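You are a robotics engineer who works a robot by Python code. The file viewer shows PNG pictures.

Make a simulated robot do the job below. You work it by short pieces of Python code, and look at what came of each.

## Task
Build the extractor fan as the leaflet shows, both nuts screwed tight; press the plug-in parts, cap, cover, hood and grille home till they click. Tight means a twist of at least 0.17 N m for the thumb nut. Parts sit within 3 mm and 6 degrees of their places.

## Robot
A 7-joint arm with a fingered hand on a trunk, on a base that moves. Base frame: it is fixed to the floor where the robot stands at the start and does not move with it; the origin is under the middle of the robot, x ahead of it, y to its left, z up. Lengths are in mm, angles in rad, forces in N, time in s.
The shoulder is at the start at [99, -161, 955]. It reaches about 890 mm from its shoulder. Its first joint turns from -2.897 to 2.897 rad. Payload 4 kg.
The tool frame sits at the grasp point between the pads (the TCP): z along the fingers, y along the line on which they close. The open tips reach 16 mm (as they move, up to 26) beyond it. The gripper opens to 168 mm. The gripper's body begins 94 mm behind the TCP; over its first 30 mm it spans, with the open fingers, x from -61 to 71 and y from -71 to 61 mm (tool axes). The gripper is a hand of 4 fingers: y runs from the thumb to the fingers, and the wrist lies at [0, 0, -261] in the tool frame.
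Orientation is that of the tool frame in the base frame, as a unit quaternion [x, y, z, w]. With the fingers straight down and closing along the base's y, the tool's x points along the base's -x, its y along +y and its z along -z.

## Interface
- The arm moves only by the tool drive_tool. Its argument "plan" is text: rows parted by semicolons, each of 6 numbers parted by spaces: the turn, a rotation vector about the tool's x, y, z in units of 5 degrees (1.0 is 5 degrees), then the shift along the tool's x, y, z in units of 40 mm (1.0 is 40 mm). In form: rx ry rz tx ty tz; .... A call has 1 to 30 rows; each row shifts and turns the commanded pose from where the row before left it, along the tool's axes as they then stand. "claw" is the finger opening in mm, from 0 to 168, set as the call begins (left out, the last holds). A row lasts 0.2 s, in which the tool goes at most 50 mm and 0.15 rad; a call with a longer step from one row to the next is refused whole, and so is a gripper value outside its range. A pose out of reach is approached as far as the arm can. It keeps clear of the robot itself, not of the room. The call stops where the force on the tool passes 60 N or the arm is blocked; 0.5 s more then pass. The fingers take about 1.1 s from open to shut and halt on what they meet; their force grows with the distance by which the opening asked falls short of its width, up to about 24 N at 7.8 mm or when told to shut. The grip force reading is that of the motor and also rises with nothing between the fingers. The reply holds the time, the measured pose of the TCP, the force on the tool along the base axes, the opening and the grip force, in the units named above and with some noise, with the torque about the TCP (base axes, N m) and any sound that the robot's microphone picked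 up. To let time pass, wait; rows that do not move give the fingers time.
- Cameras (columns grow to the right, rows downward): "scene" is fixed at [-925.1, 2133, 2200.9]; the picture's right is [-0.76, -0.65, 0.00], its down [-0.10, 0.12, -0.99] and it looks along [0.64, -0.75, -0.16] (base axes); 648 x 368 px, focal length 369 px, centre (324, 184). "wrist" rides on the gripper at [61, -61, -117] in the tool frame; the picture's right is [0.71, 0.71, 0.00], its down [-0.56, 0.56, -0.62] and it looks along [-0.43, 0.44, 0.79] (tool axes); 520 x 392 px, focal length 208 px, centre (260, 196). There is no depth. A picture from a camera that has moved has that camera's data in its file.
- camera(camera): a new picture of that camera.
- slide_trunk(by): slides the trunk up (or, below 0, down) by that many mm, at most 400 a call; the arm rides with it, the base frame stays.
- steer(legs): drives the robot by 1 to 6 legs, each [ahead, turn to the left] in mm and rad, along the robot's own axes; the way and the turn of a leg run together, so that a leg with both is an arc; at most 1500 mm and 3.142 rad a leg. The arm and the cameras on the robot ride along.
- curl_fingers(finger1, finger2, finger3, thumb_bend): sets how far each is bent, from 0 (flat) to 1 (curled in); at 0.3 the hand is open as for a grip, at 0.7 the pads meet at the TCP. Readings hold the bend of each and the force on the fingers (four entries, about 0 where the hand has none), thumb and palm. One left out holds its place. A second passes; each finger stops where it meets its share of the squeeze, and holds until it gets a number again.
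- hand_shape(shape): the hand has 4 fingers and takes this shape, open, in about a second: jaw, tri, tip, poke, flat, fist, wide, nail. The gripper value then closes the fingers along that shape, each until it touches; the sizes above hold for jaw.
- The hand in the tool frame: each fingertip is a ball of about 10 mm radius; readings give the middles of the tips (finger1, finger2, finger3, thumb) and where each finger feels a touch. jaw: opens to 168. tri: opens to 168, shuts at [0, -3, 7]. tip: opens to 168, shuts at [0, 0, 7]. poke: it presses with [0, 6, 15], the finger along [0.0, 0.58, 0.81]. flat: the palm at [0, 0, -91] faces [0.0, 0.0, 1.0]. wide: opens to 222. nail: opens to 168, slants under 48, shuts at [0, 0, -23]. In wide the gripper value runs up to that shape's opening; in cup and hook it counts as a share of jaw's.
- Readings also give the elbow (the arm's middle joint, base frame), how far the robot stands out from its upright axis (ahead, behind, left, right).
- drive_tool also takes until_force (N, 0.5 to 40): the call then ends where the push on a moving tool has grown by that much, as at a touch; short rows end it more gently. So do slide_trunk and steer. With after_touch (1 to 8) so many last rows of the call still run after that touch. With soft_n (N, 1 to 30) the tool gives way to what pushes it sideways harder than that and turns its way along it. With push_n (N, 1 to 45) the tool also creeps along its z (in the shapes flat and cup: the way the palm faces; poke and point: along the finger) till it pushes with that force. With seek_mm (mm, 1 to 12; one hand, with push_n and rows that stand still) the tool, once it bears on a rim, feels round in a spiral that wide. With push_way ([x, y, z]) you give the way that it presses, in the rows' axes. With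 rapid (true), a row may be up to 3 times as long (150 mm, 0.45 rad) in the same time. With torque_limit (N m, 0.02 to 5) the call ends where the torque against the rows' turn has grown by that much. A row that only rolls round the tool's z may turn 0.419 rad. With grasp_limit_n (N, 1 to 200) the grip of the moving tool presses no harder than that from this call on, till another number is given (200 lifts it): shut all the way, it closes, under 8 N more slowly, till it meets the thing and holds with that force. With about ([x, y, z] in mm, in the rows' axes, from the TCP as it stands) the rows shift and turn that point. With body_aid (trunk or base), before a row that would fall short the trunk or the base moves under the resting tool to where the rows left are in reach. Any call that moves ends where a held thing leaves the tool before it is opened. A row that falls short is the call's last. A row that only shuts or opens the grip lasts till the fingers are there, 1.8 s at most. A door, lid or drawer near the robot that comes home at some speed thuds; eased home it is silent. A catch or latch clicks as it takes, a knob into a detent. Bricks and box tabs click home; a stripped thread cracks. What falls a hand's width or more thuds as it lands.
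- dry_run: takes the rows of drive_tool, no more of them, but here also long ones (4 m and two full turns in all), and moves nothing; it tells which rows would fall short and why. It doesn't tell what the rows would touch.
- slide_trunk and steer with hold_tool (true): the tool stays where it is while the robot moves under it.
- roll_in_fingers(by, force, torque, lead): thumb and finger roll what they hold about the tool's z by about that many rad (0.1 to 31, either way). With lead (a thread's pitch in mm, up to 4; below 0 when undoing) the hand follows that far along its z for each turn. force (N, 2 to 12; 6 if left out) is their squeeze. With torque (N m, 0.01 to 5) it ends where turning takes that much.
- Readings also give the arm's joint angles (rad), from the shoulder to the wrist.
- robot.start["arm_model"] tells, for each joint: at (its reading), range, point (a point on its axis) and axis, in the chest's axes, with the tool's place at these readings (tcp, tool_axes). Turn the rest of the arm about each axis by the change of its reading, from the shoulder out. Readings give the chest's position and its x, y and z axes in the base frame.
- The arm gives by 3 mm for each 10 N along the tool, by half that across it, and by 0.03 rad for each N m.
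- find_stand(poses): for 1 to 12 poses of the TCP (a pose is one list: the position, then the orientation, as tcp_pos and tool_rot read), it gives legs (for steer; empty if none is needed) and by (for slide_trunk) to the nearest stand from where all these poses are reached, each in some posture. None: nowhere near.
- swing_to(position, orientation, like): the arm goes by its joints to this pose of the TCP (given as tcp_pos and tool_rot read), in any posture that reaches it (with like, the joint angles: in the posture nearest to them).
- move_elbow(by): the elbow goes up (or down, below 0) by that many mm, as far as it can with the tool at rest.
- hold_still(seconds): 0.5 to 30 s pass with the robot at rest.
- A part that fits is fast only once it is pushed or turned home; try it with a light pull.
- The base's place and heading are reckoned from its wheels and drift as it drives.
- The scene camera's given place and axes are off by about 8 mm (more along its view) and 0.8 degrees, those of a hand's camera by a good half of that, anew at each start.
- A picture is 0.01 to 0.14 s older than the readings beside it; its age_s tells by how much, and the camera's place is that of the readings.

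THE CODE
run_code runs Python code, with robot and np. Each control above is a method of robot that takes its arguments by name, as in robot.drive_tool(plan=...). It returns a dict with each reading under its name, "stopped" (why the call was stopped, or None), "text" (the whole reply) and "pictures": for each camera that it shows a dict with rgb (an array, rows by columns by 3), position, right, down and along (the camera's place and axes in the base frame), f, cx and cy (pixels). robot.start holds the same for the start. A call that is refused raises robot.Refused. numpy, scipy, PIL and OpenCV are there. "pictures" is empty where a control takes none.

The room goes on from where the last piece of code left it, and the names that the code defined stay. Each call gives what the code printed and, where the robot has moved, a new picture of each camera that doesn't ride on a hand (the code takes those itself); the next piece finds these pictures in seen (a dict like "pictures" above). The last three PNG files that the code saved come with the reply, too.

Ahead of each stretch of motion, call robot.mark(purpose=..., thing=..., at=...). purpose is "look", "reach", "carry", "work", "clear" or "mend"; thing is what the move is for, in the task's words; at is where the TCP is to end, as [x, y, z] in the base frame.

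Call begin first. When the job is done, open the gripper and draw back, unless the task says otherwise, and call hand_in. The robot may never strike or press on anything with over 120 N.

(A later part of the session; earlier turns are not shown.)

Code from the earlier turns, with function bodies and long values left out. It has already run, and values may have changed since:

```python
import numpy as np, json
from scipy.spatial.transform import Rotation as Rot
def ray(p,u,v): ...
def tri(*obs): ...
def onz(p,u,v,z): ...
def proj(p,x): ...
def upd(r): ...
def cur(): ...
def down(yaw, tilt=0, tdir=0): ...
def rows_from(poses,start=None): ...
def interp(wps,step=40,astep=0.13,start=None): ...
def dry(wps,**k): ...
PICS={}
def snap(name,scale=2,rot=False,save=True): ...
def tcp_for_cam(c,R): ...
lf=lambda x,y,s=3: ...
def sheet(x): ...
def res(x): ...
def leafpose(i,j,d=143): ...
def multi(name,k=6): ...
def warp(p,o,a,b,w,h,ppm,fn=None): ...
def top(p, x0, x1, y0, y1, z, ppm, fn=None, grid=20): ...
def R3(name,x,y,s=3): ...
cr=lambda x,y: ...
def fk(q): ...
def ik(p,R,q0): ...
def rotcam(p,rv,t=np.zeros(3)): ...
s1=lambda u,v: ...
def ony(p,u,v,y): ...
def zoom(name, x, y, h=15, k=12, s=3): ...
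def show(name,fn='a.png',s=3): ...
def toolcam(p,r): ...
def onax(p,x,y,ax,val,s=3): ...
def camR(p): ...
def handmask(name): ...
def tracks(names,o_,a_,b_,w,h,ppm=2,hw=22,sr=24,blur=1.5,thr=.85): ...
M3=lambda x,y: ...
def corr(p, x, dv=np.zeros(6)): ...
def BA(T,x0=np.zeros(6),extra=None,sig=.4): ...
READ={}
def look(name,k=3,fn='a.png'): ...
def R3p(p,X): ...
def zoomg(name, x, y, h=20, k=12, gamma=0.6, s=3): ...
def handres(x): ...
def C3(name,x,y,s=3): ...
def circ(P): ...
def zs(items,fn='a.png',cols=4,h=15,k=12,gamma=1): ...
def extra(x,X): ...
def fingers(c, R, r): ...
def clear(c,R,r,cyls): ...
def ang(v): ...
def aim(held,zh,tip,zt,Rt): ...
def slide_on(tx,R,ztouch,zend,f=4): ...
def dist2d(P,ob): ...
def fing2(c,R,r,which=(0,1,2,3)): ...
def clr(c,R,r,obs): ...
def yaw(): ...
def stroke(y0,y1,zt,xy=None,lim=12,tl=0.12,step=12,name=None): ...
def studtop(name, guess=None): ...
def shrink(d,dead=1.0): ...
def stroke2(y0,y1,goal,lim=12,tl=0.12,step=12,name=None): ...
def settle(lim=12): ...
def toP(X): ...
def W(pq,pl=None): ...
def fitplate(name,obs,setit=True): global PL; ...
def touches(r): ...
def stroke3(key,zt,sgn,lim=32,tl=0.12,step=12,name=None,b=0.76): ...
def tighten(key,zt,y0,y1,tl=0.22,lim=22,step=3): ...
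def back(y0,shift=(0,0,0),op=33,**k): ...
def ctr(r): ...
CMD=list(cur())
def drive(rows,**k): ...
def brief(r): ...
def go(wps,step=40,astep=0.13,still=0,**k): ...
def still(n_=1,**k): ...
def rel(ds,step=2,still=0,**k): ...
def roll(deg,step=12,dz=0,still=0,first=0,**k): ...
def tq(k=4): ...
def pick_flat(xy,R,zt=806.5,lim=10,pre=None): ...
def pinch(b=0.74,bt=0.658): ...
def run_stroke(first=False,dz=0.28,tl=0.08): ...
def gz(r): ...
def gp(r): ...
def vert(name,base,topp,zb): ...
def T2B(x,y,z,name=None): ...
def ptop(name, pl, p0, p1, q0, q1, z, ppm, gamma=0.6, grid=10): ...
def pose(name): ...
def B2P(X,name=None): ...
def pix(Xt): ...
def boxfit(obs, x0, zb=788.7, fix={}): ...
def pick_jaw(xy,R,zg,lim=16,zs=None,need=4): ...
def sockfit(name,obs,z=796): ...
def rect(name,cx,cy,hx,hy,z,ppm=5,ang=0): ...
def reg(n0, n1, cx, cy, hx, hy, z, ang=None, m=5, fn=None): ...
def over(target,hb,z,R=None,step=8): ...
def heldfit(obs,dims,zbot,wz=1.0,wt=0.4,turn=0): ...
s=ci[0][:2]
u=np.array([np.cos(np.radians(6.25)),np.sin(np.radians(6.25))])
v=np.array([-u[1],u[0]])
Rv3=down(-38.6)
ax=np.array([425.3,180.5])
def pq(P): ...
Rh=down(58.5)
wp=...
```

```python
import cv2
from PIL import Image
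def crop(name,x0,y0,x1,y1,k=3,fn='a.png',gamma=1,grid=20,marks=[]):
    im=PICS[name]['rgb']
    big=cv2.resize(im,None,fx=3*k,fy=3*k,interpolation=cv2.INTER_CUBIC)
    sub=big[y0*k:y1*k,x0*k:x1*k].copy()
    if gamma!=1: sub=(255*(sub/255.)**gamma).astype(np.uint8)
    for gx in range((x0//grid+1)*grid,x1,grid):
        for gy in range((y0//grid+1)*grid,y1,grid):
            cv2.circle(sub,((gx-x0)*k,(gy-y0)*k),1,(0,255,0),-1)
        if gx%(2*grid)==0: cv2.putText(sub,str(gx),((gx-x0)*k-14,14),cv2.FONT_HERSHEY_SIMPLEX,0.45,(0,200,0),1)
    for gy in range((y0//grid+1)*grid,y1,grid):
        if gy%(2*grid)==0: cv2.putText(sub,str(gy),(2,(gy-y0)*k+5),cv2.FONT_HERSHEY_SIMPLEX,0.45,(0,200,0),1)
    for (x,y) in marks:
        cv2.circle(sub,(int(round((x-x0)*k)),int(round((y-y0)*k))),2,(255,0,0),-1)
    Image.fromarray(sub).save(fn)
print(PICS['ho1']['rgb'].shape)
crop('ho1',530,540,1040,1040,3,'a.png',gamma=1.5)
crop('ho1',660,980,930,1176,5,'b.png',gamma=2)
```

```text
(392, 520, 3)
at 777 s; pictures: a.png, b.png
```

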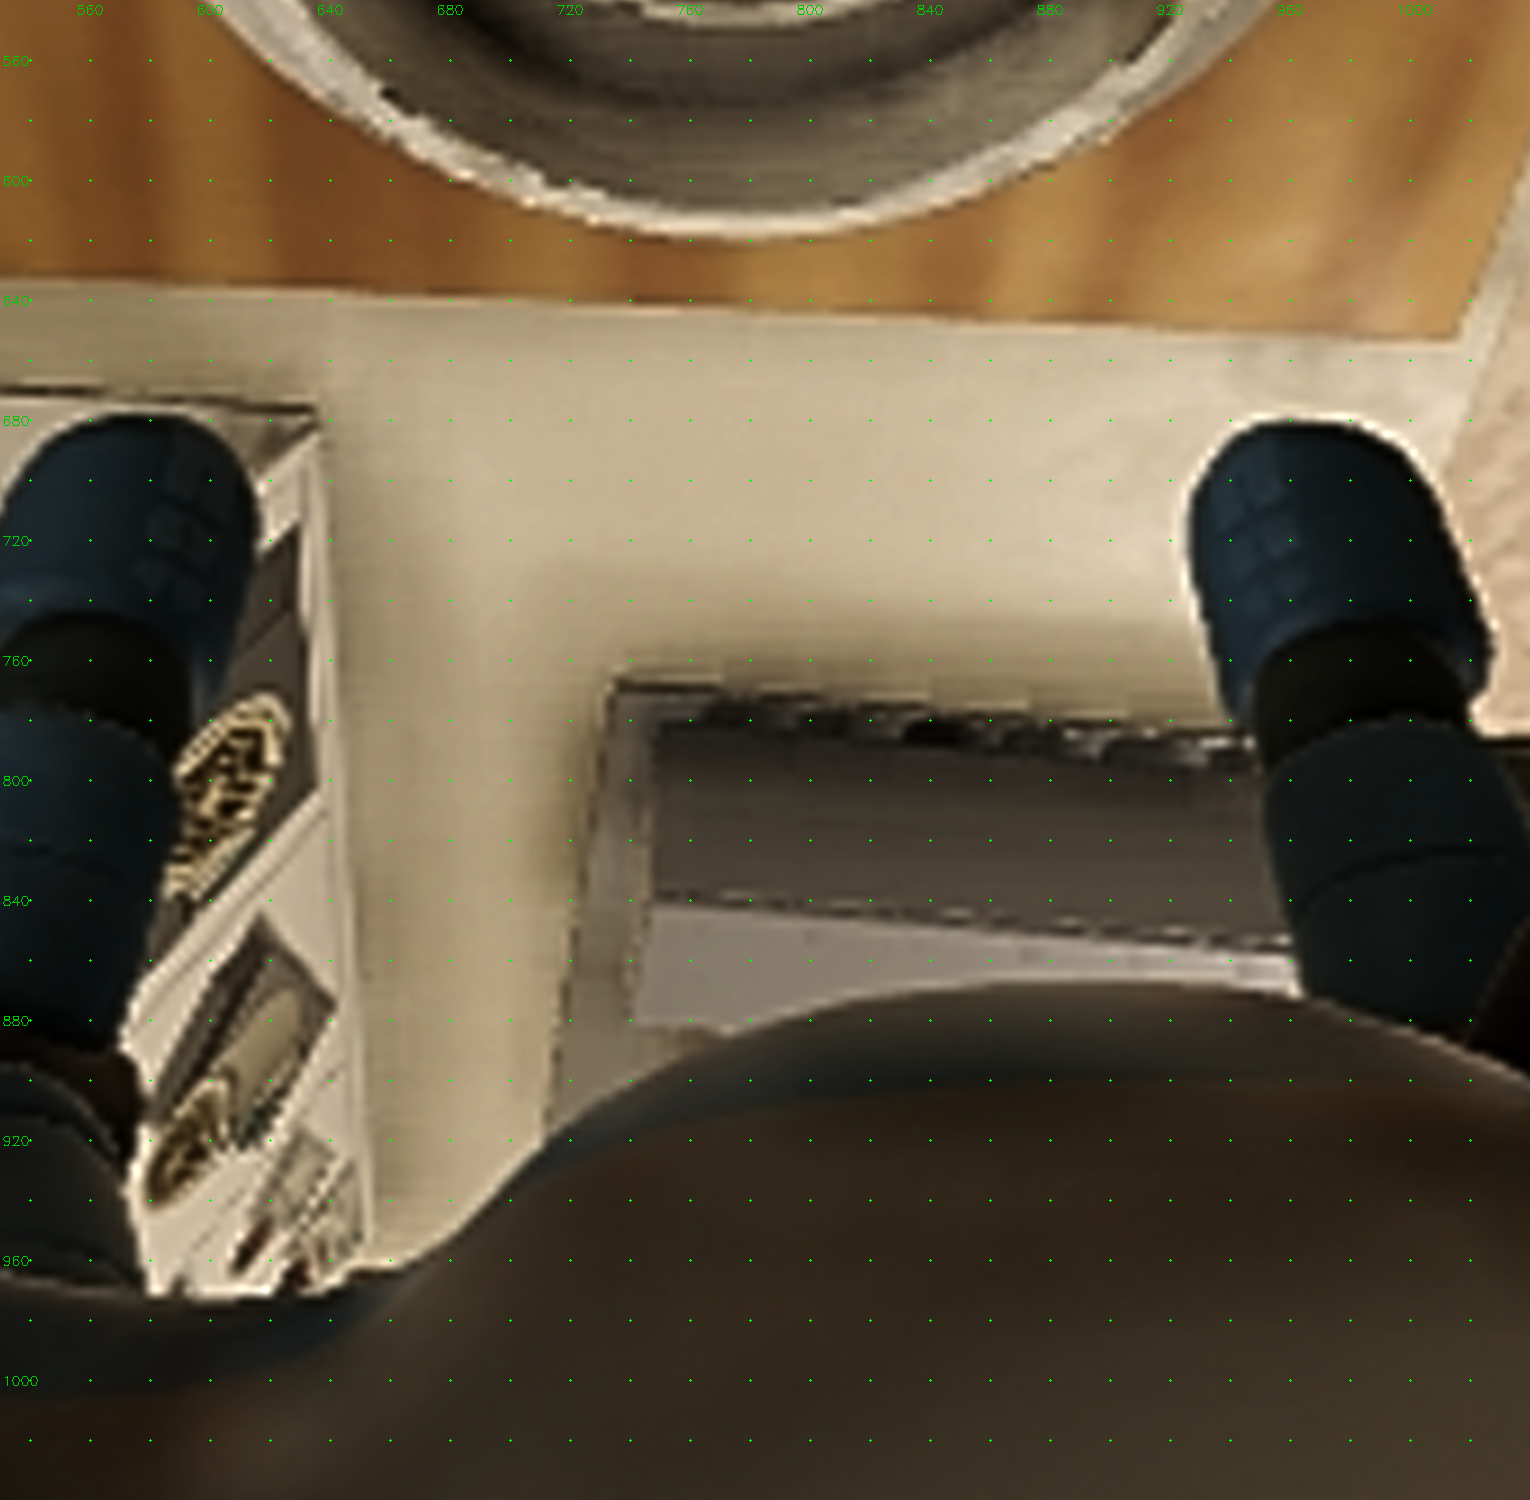

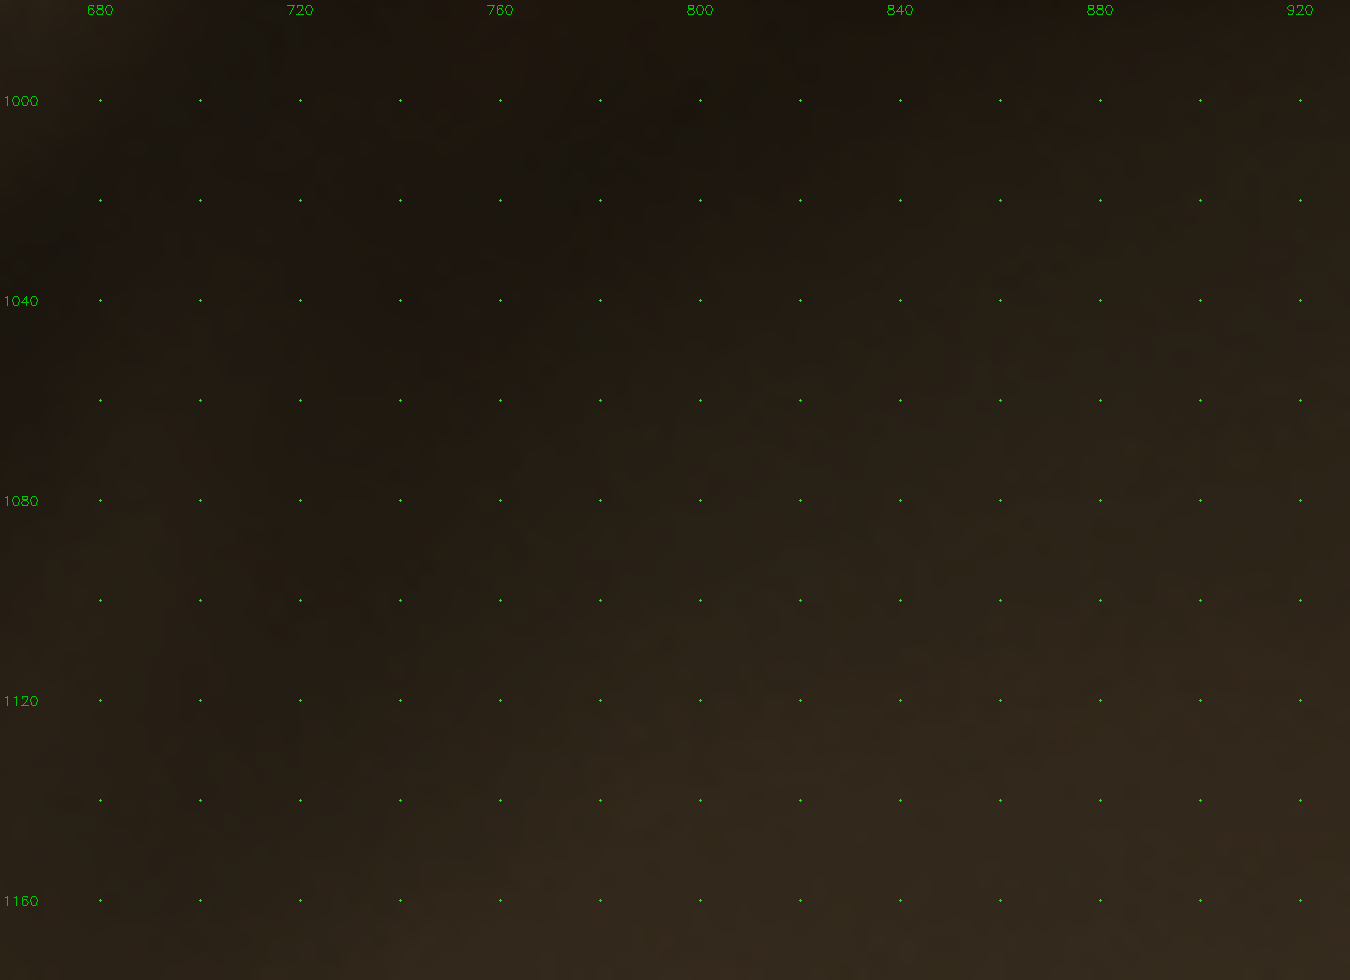

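```python
def crop(name,x0,y0,x1,y1,k=3,fn='a.png',gamma=1,grid=20,marks=[]):
    im=PICS[name]['rgb'][::-1,::-1].copy()
    big=cv2.resize(im,None,fx=3*k,fy=3*k,interpolation=cv2.INTER_CUBIC)
    sub=big[y0*k:y1*k,x0*k:x1*k].copy()
    if gamma!=1: sub=(255*(sub/255.)**gamma).astype(np.uint8)
    for gx in range((x0//grid+1)*grid,x1,grid):
        for gy in range((y0//grid+1)*grid,y1,grid):
            cv2.circle(sub,((gx-x0)*k,(gy-y0)*k),1,(0,255,0),-1)
        if gx%(2*grid)==0: cv2.putText(sub,str(gx),((gx-x0)*k-14,14),cv2.FONT_HERSHEY_SIMPLEX,0.45,(0,200,0),1)
    for gy in range((y0//grid+1)*grid,y1,grid):
        if gy%(2*grid)==0: cv2.putText(sub,str(gy),(2,(gy-y0)*k+5),cv2.FONT_HERSHEY_SIMPLEX,0.45,(0,200,0),1)
    for (x,y) in marks:
        cv2.circle(sub,(int(round((x-x0)*k)),int(round((y-y0)*k))),2,(255,0,0),-1)
    Image.fromarray(sub).save(fn)
crop('ho1',530,540,1040,1040,3,'a.png',gamma=1.5)
crop('ho1',660,980,930,1176,5,'b.png',gamma=2)
crop('parts1',780,500,1260,950,3,'c.png',gamma=1.5)
```

```text
at 777 s; pictures: a.png, b.png, c.png
```

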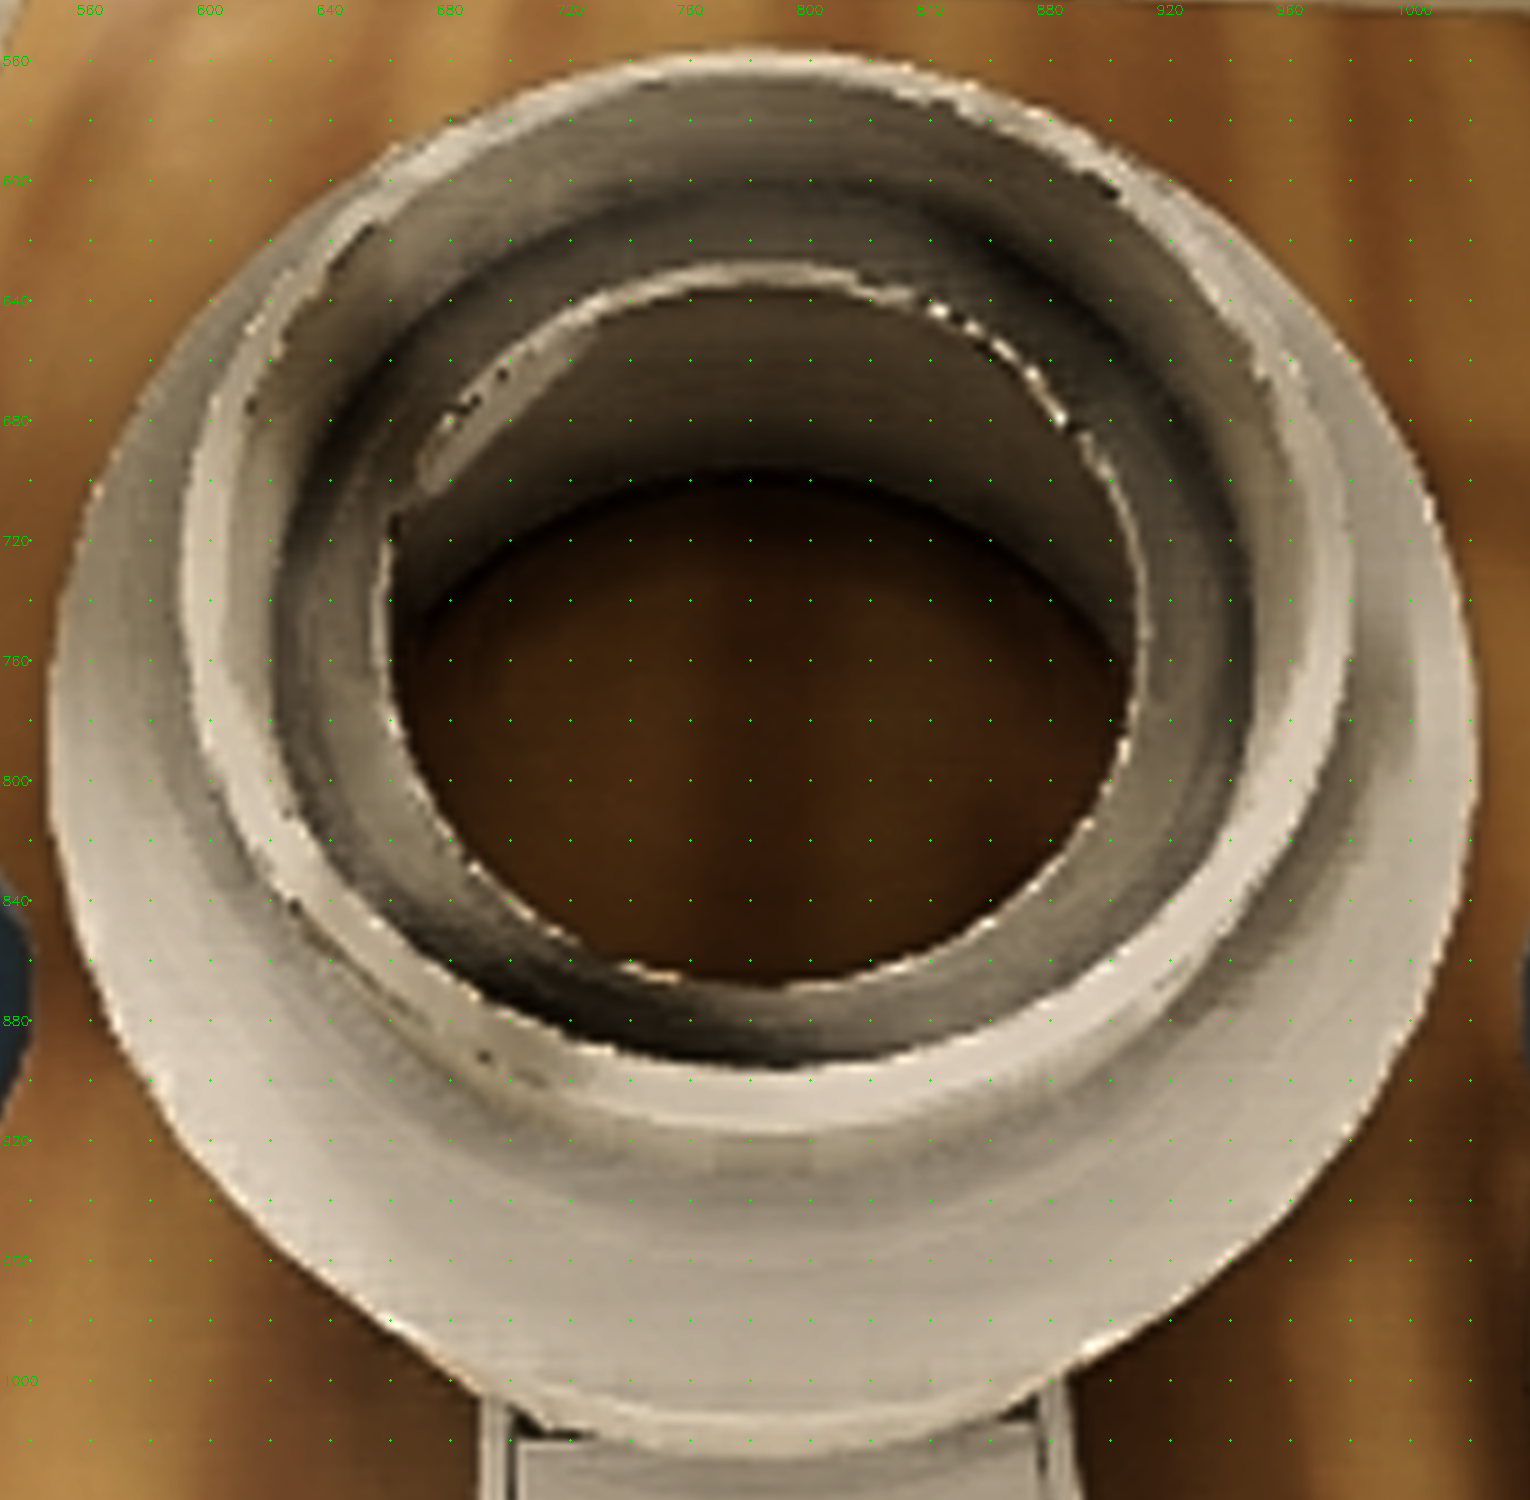

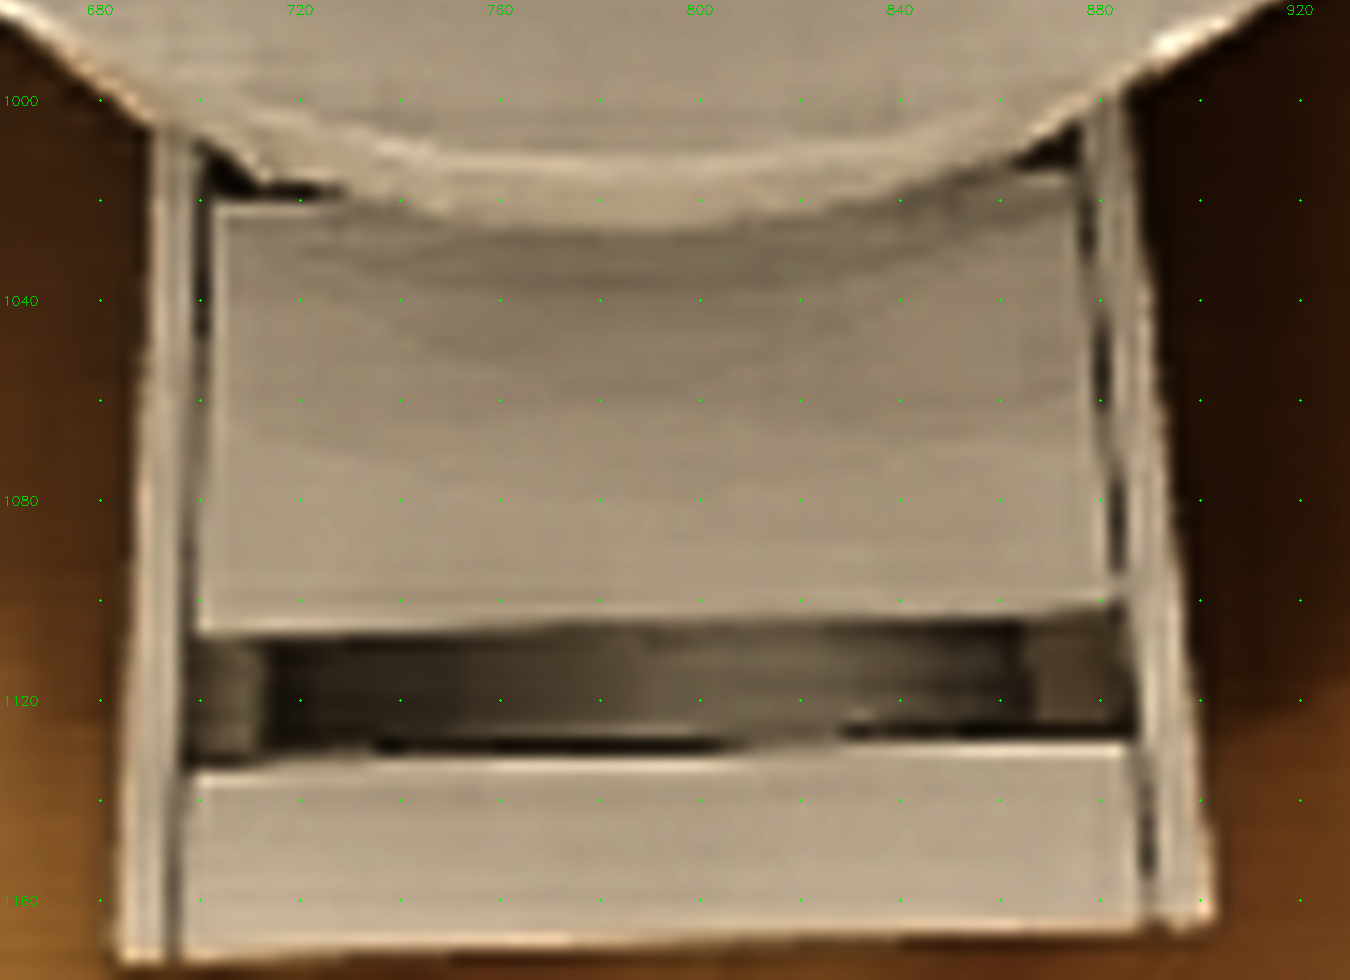

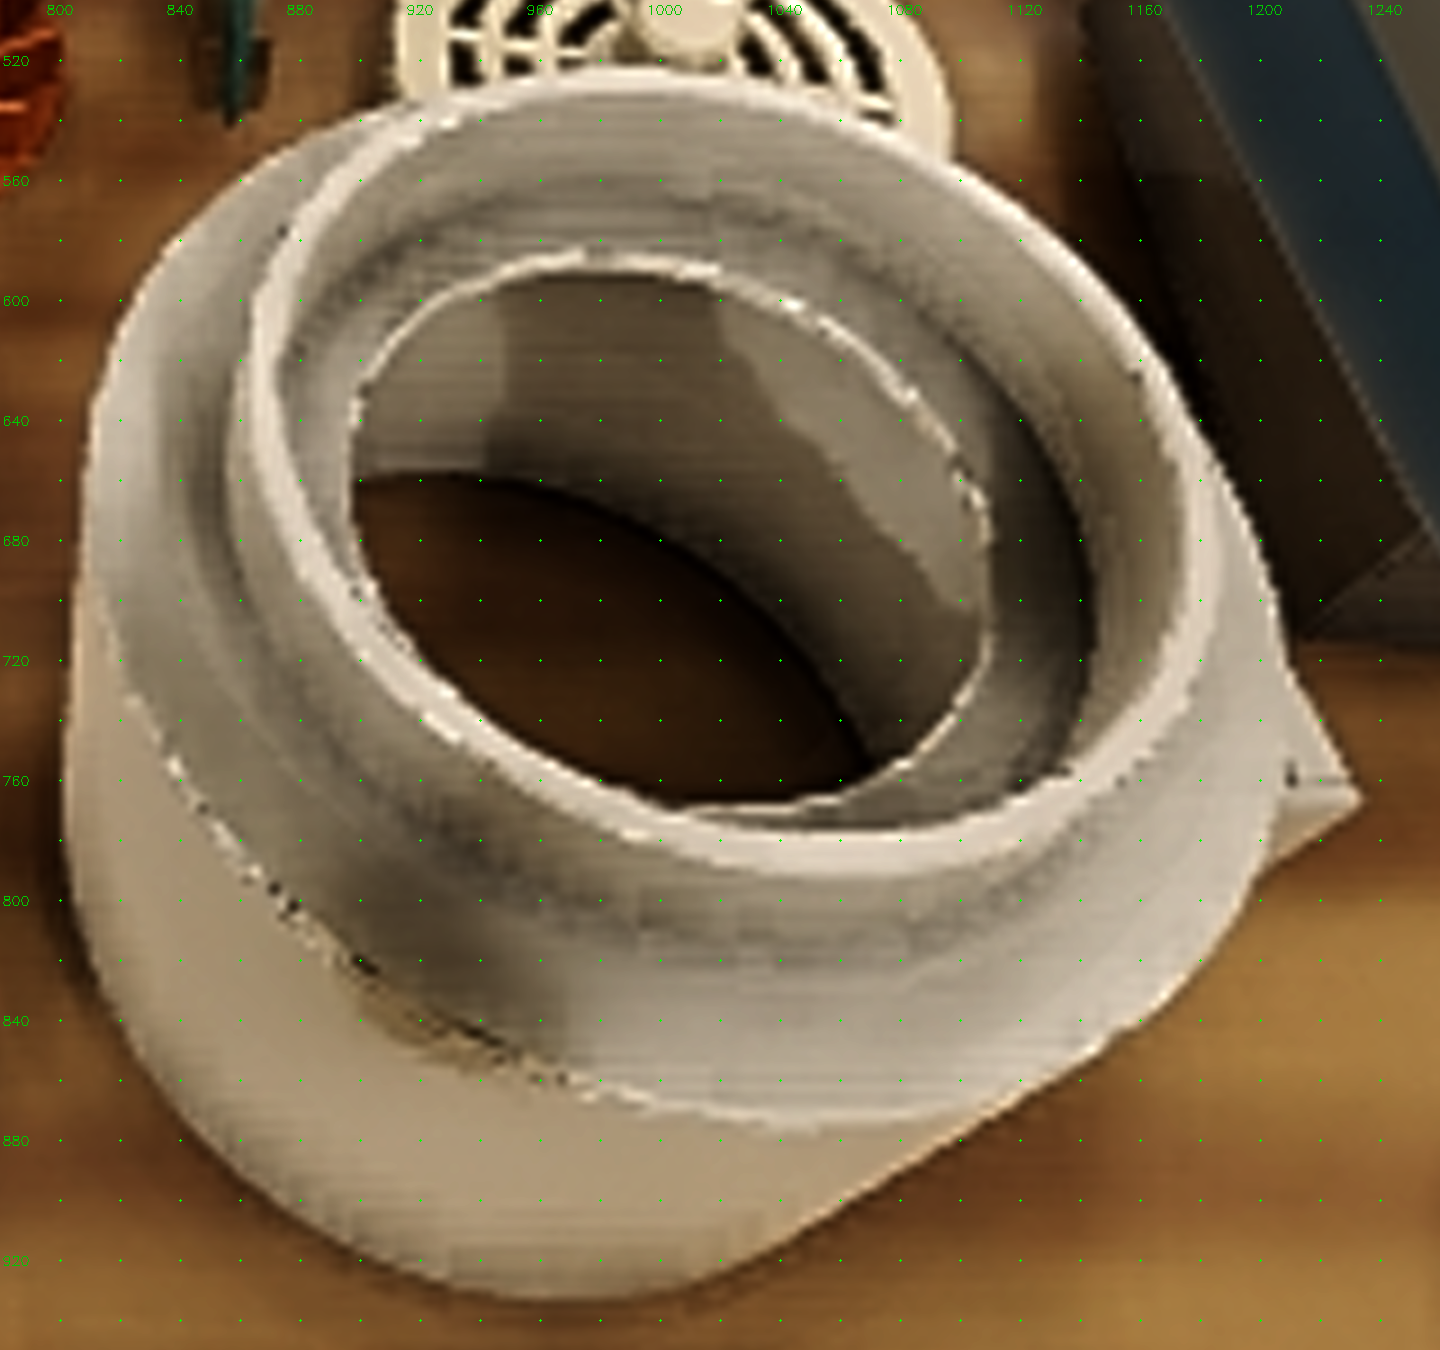

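```python
from scipy.optimize import least_squares
def cc(x0,y0,k,pts): return [(x0+a/k,y0+b/k) for a,b in pts]
H={'rim_o':{'ho1':cc(530,540,3,[(770,47),(182,590),(1355,600),(770,1133),(235,830),(1290,835)]),'parts1':cc(780,500,3,[(640,66),(250,340),(1222,540),(860,876),(1000,190)])},
 'rim_i':{'ho1':cc(530,540,3,[(770,77),(228,580),(1308,580),(775,1068),(380,925),(1150,920)]),'parts1':cc(780,500,3,[(640,93),(277,370),(1186,540),(860,829)])},
 'sh':{'ho1':cc(530,540,3,[(47,780),(1479,770),(100,490),(1425,490),(170,1110),(1380,1090),(400,1335),(1150,1320)]),'parts1':cc(780,500,3,[(92,420),(250,178),(130,690),(290,905),(560,1080),(830,1127),(1150,1015),(1270,590)])},
 'hole':{'ho1':cc(530,540,3,[(770,263),(372,620),(1152,620),(770,990)]),'parts1':cc(780,500,3,[(610,250),(347,480),(995,590),(750,812)])},
 'ledge':{'ho1':cc(530,540,3,[(770,180),(272,680),(1255,660)]),'parts1':cc(780,500,3,[(620,180),(1098,600),(960,345)])},
 'bot_i':{'ho1':cc(530,540,3,[(765,475),(430,625),(1120,650),(560,520),(980,530)]),'parts1':cc(780,500,3,[(430,473),(640,530),(850,740)])},
 'bot_o':{'parts1':cc(780,500,3,[(65,790),(200,1130),(580,1300),(400,1270)])}}
keys=list(H)
z0={'rim_o':921,'rim_i':921,'sh':898,'hole':905,'ledge':905,'bot_i':788.7,'bot_o':788.7}
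r0={'rim_o':57,'rim_i':52,'sh':73,'hole':40,'ledge':52,'bot_i':70,'bot_o':73}
def res(x):
    out=[]
    for i,kk in enumerate(keys):
        z=x[2+2*i] if not kk.startswith('bot') else 788.7
        if kk.startswith('bot'): out.append(x[2+2*i]-788.7)
        for nm,pts in H[kk].items():
            for (a,b) in pts:
                P=T2B(a,b,z,nm); out.append(np.hypot(P[0]-x[0],P[1]-x[1])-x[3+2*i])
    return out
x0=[585,-306]+sum([[z0[k_],r0[k_]] for k_ in keys],[])
s=least_squares(res,x0); print(np.round(s.x[:2],1)); 
for i,kk in enumerate(keys): print(kk,np.round(s.x[2+2*i:4+2*i],1))
print(np.round(s.fun,1))
for kk in keys:
    if 'ho1' in H[kk]:
        i=keys.index(kk); print(kk,circ(np.array([T2B(a,b,s.x[2+2*i],'ho1')[:2] for a,b in H[kk]['ho1']])))
hc=s.x[:2]
for lab,pts in [('mouth',[(683.5,1173),(903.5,1166)]),('sideL',[(690.5,1010),(684,1160)]),('sideR',[(886,1003),(902,1150)]),('slot_in',[(698.5,1108),(884.5,1101.5)]),('slot_out',[(697,1134),(887,1128)])]:
    P=np.array([T2B(a,b,848,'ho1')[:2] for a,b in pts]); d=P[1]-P[0]; m=P.mean(0)-hc
    print(lab,np.round(P,1).tolist(),'len',round(np.hypot(*d),1),'dir',round(np.degrees(np.arctan2(d[1],d[0])),2),'mid r',round(np.hypot(*m),1),round(np.degrees(np.arctan2(m[1],m[0])),2))
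```

```text
Traceback (most recent call last):
  File "code248", line 23, in <module>
    s=least_squares(res,x0); print(np.round(s.x[:2],1));
  File "code248", line 20, in res
    P=T2B(a,b,z,nm); out.append(np.hypot(P[0]-x[0],P[1]-x[1])-x[3+2*i])
  File "code147", line 3, in T2B
    if name: rr=READ[name];c_=np.array(rr['tcp_pos']);R_=Rot.from_quat(rr['tool_rot'])
                ~~~~^^^^^^
KeyError: 'parts1'
at 777 s; pictures: none, as the robot has not moved
```

```python
def camM(n):
    p=PICS[n]; return np.array(p['position']),np.array([p['right'],p['down'],p['along']]).T
def addread(n,ref='ho1'):
    c0,M0=camM(ref); t0=np.array(READ[ref]['tcp_pos']);R0=Rot.from_quat(READ[ref]['tool_rot']).as_matrix()
    c1,M1=camM(n); D=M1@np.linalg.inv(M0)
    READ[n]={'tcp_pos':(c1+D@(t0-c0)).tolist(),'tool_rot':Rot.from_matrix(D@R0).as_quat().tolist()}
addread('parts1')
s=least_squares(res,x0); print(np.round(s.x[:2],1)); 
for i,kk in enumerate(keys): print(kk,np.round(s.x[2+2*i:4+2*i],1))
print(np.round(s.fun,1))
for kk in keys:
    if 'ho1' in H[kk]:
        i=keys.index(kk); print(kk,circ(np.array([T2B(a,b,s.x[2+2*i],'ho1')[:2] for a,b in H[kk]['ho1']])))
hc=s.x[:2]
for lab,pts in [('mouth',[(683.5,1173),(903.5,1166)]),('sideL',[(690.5,1010),(684,1160)]),('sideR',[(886,1003),(902,1150)]),('slot_in',[(698.5,1108),(884.5,1101.5)]),('slot_out',[(697,1134),(887,1128)])]:
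    P=np.array([T2B(a,b,848,'ho1')[:2] for a,b in pts]); d=P[1]-P[0]; m=P.mean(0)-hc
    print(lab,np.round(P,1).tolist(),'len',round(np.hypot(*d),1),'dir',round(np.degrees(np.arctan2(d[1],d[0])),2),'mid r',round(np.hypot(*m),1),round(np.degrees(np.arctan2(m[1],m[0])),2))
```

```text
[ 583.3 -308.9]
rim_o [920.6  55.1]
rim_i [920.6  50.8]
sh [897.5  73.1]
hole [899.1  40.3]
ledge [900.6  51.1]
bot_i [788.7  70.7]
bot_o [788.7  72.8]
[ 1.8 -2.   1.8 -0.8 -1.5  0.8 -2.  -2.3  1.9  2.2 -0.1  1.7 -1.8  1.9
 -1.  -1.4  0.2 -2.6 -1.3  2.5  1.9 -1.2  1.9 -1.2  2.3 -2.3  0.6 -1.4
 -0.2 -1.9 -2.9 -1.  -0.5  1.4  2.1  2.4  1.9  1.4 -1.3  1.8 -1.4 -1.9
 -2.   1.3  2.1  1.8 -2.3  0.9 -1.   1.7 -1.2  0.   1.  -2.3  2.4  0.
  2.4 -1.4 -1.4 -0.7  0.  -1.5 -0.9  1.5  0.8]
rim_o (array([ 584.7, -307.2,   55.5]), np.float64(0.4))
rim_i (array([ 584.7, -307.2,   51.1]), np.float64(0.4))
sh (array([ 584.6, -307. ,   73.5]), np.float64(0.4))
hole (array([ 584.5, -307.1,   40.5]), np.float64(0.2))
ledge (array([ 584.4, -306.6,   50.9]), np.float64(0.0))
bot_i (array([ 585.5, -305.5,   69.2]), np.float64(0.5))
mouth [[583.6, -417.1], [642.2, -400.9]] len 60.8 dir 15.42 mid r 104.4 -73.57
sideL [[573.2, -381.2], [582.7, -414.5]] len 34.7 dir -73.94 mid r 89.1 -93.47
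sideR [[632.1, -364.5], [641.4, -397.7]] len 34.4 dir -74.38 mid r 89.8 -53.55
slot_in [[583.1, -402.9], [635.1, -388.4]] len 54.0 dir 15.59 mid r 90.6 -73.48
slot_out [[584.5, -408.4], [636.6, -394.1]] len 54.1 dir 15.38 mid r 96.3 -73.6
at 777 s; pictures: none, as the robot has not moved
```

```python
for nm,(a,b),c_ in [('ho1',(786.7,931.7),(584.7,-307.1)),('parts1',(1046.7,816.7),(581.8,-310.6))]:
    print([(z,round(float(np.hypot(*(T2B(a,b,z,nm)[:2]-np.array(c_)))),1)) for z in (894,897,900,903,906)])
robot.mark(purpose='reach',thing='hood',at=[584.7,-307.1,918])
r=go([((584.8,-306.8,932),Rh,14)],claw=128,grasp_limit_n=14)
print(cur()[0])
d=np.array([584.7,-307.1])-cur()[0][:2]
r=rel([(d[0],d[1],917.5-cur()[0][2],3)],until_force=3)
look('ho2')
```

```text
[(894, 54.5), (897, 55.0), (900, 55.4), (903, 55.9), (906, 56.3)]
[(894, 54.5), (897, 55.4), (900, 56.3), (903, 57.2), (906, 58.1)]
ok | 777.5 [585.2, -307.8, 931.1] [0.6, 0.5, 0.0] [0.0, 0.0, -0.02] 127.9 0.1 | yaw 58.6 tilt 0.1 -0.2 | off [ 0.3 -0.7 -0.6] | ff [0.1, 0.1, 0.0, 0.1, 0.1]
[ 585.2 -307.8  931.1]
ok | 779.0 [584.1, -305.8, 918.1] [0.2, -0.5, 0.9] [-0.01, 0.0, -0.01] 127.9 0.0 | yaw 58.6 tilt -0.0 -0.2 | off [-0.3  0.6 -0. ] | ff [0.0, 0.0, 0.0, 0.0, 0.0]
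at 779 s; pictures: scene, a.png
```

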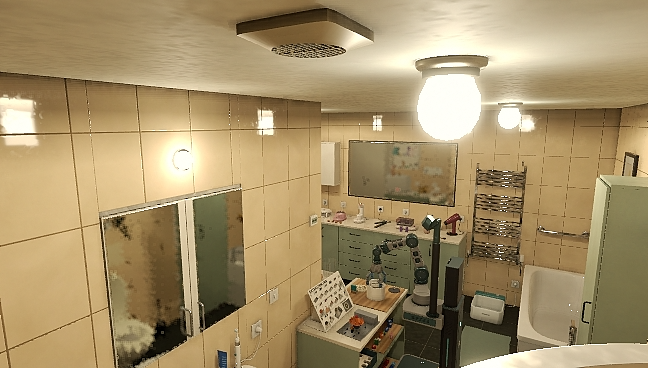

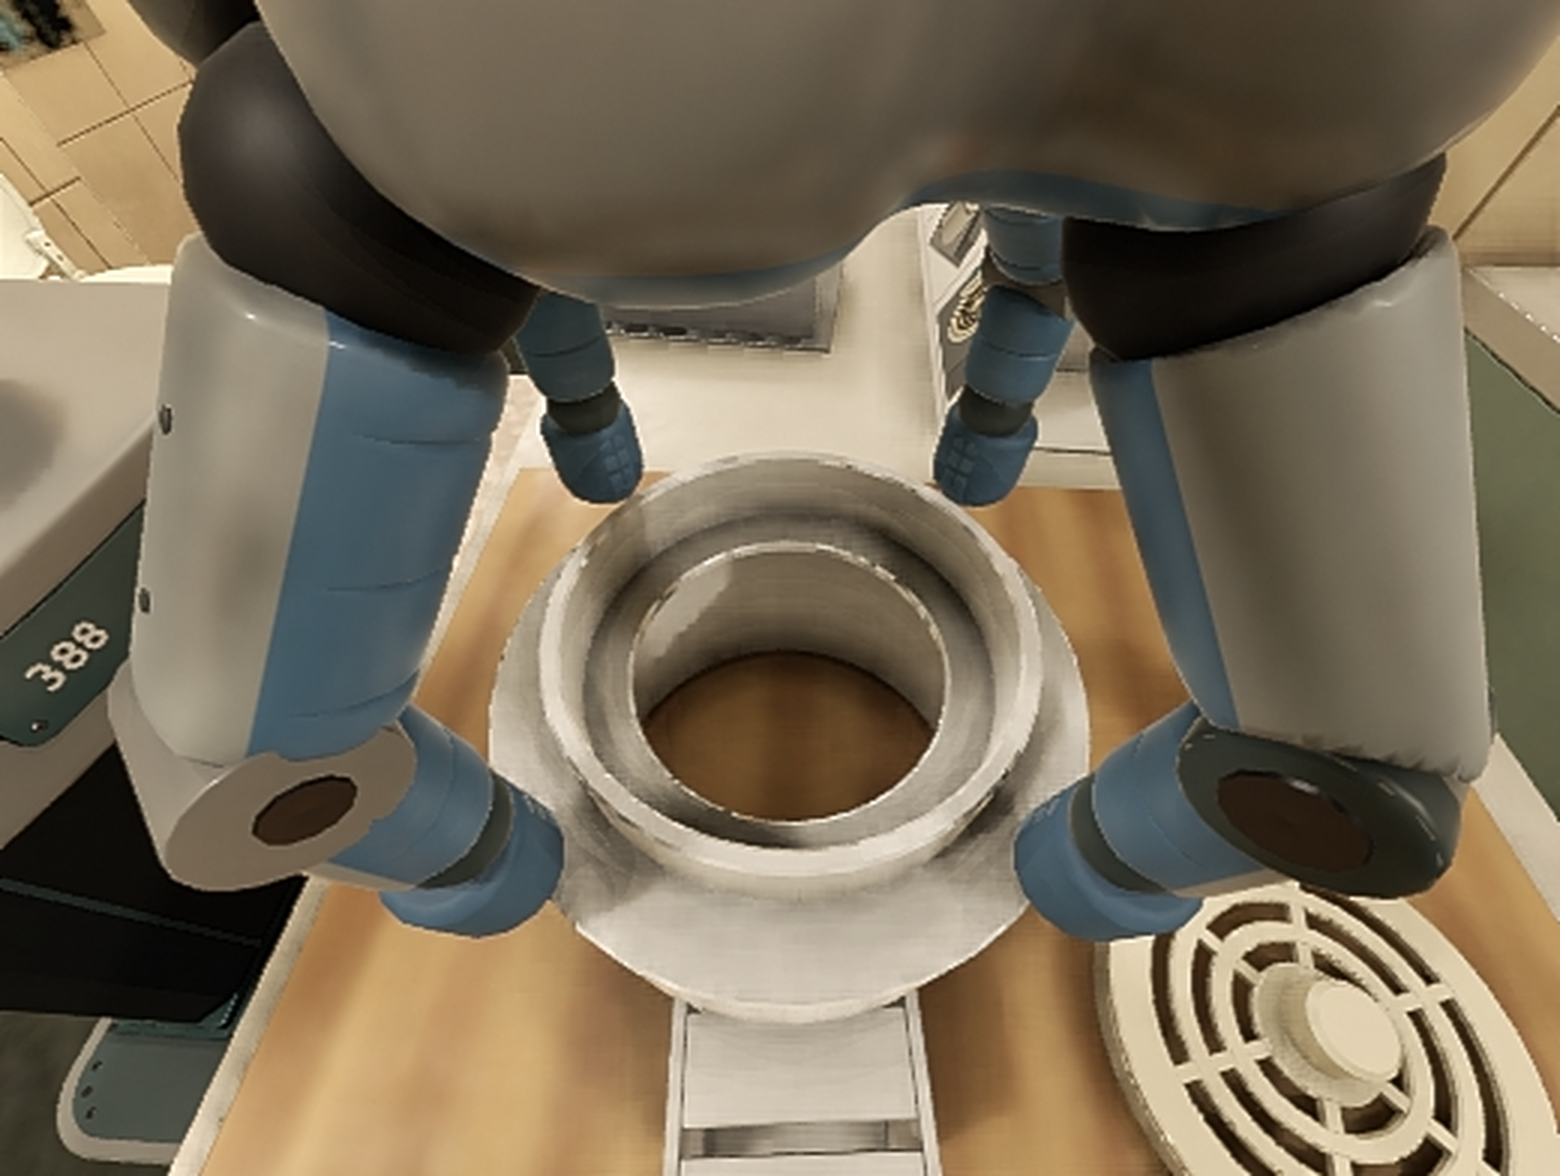

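```python
P2=[(790,450),(540,690),(1043,700),(790,875)]
for z in (912,915,918,920.6,923):
    print(z,circ(np.array([T2B(a,b,z,'ho2')[:2] for a,b in P2])),circ(np.array([T2B(a,b,z,'ho1')[:2] for a,b in H['rim_o']['ho1']])))
P3=[(489,730),(1089,725),(600,945),(985,945),(525,612),(1058,615)]
for z in (890,894,897.5,901):
    print(z,circ(np.array([T2B(a,b,z,'ho2')[:2] for a,b in P3])),circ(np.array([T2B(a,b,z,'ho1')[:2] for a,b in H['sh']['ho1']])))
```

```text
912 (array([ 584.4, -303. ,   58.9]), np.float64(0.3)) (array([ 583.7, -302.9,   58.4]), np.float64(0.4))
915 (array([ 584.8, -305.1,   57.5]), np.float64(0.3)) (array([ 584.1, -304.4,   57.4]), np.float64(0.4))
918 (array([ 585.3, -307.2,   56. ]), np.float64(0.3)) (array([ 584.4, -305.9,   56.4]), np.float64(0.4))
920.6 (array([ 585.7, -309. ,   54.8]), np.float64(0.2)) (array([ 584.7, -307.2,   55.5]), np.float64(0.4))
923 (array([ 586. , -310.6,   53.6]), np.float64(0.2)) (array([ 585. , -308.4,   54.7]), np.float64(0.4))
890 (array([ 584.6, -303.7,   76.9]), np.float64(0.4)) (array([ 583.9, -303.6,   76.5]), np.float64(0.5))
894 (array([ 585.1, -306.1,   74.7]), np.float64(0.4)) (array([ 584.3, -305.4,   74.9]), np.float64(0.4))
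897.5 (array([ 585.5, -308.1,   72.9]), np.float64(0.4)) (array([ 584.6, -307. ,   73.6]), np.float64(0.4))
901 (array([ 586. , -310.1,   71. ]), np.float64(0.4)) (array([ 585. , -308.5,   72.2]), np.float64(0.4))
at 779 s; pictures: none, as the robot has not moved
```

```python
r=rel([(0.5,0.3,-5.0,1.7)],until_force=3)
r=still(4,claw=0,grasp_limit_n=14)
print(r['fingertips'])
ZG=cur()[0][2]
robot.mark(purpose='carry',thing='hood',at=[426.5,182.2,915])
r=rel([(0,0,8,4),(0,0,32,12)],still=2)
look('ho3')
```

```text
ok | 780.1 [585.4, -305.3, 915.0] [0.0, -0.4, -0.3] [0.0, -0.02, 0.01] 127.9 0.1 | yaw 58.6 tilt -0.0 -0.2 | off [0.5 0.8 1.9] | ff [0.0, 0.0, 0.0, 0.0, 0.0]
ok | 781.6 [585.3, -305.4, 914.7] [0.3, 0.1, -0.3] [0.02, 0.04, -0.04] 106.2 13.7 | yaw 58.6 tilt -0.0 -0.2 | off [0.4 0.7 1.6] | ff [11.4, 11.4, 11.0, 11.5, 0.0]
     mean force: [0.04, -0.2, -0.19] | touch: [[56.5, -1.6, 6.8], [1.1, 55.4, 7.6], [-54.6, 0.6, 6.5], [-1.4, -55.4, 7.2]]
[[62.1, 0.0, 6.5], [0.3, 62.3, 7.0], [-61.0, 0.3, 6.8], [0.1, -62.9, 7.4]]
ok | 783.1 [585.1, -305.4, 954.0] [0.1, -0.5, -2.4] [0.04, 0.0, -0.01] 105.9 14.3 | yaw 58.6 tilt -0.0 -0.2 | off [0.1 0.5 0.6] | ff [12.1, 12.1, 11.9, 12.3, 0.1]
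     mean force: [-0.16, -0.44, -2.54] | touch: [[56.5, -1.2, 6.5], [0.9, 54.7, 6.1], [-54.8, 1.1, 6.7], [-1.4, -56.7, 7.6]]
at 783 s; pictures: scene, a.png
```

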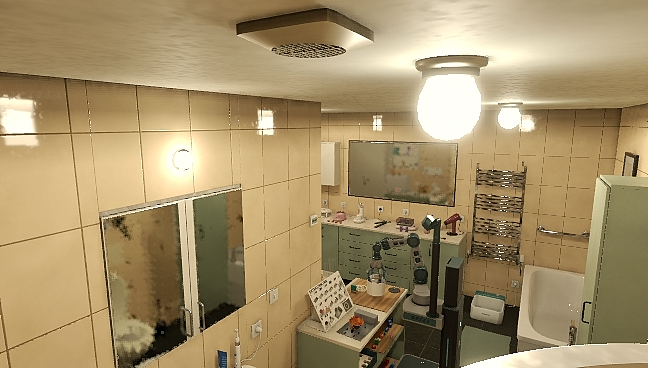

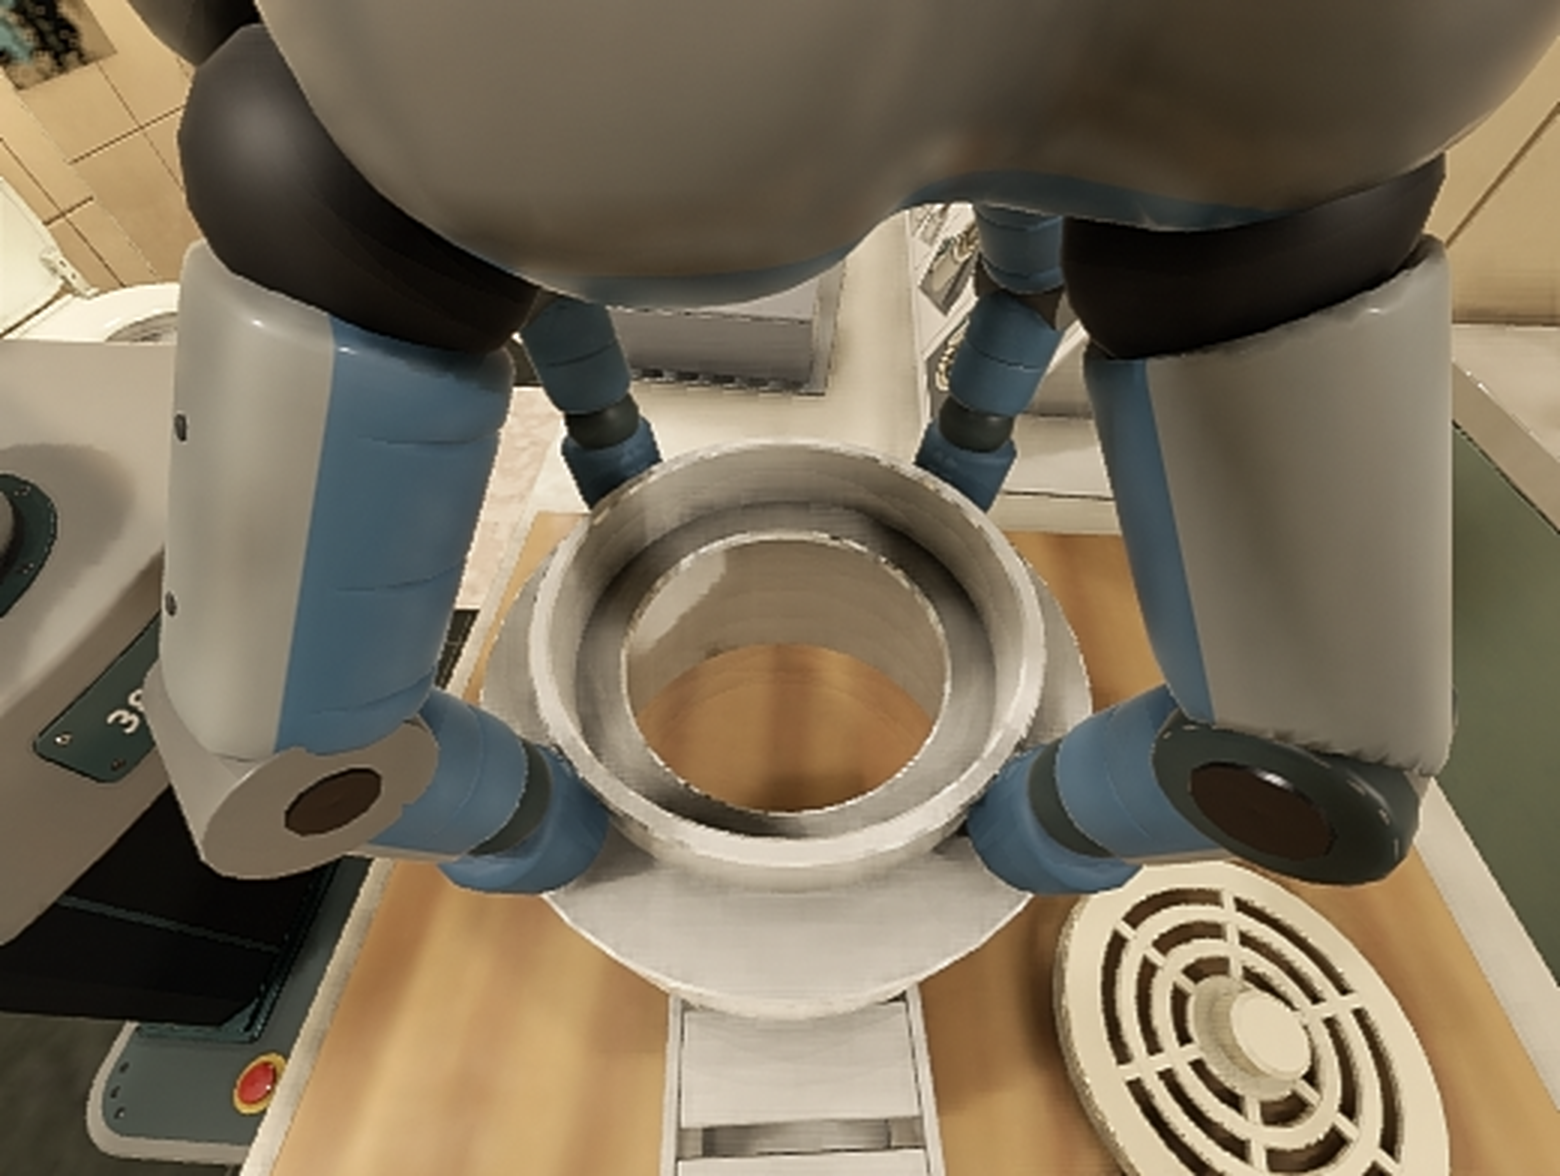

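```python
crop('ho3',470,420,1110,900,2,'a.png',gamma=1.3)
crop('ho3',640,960,960,1176,4,'b.png',gamma=2)
crop('ho2',620,520,960,840,4,'c.png',gamma=1)
```

```text
at 783 s; pictures: a.png, b.png, c.png
```

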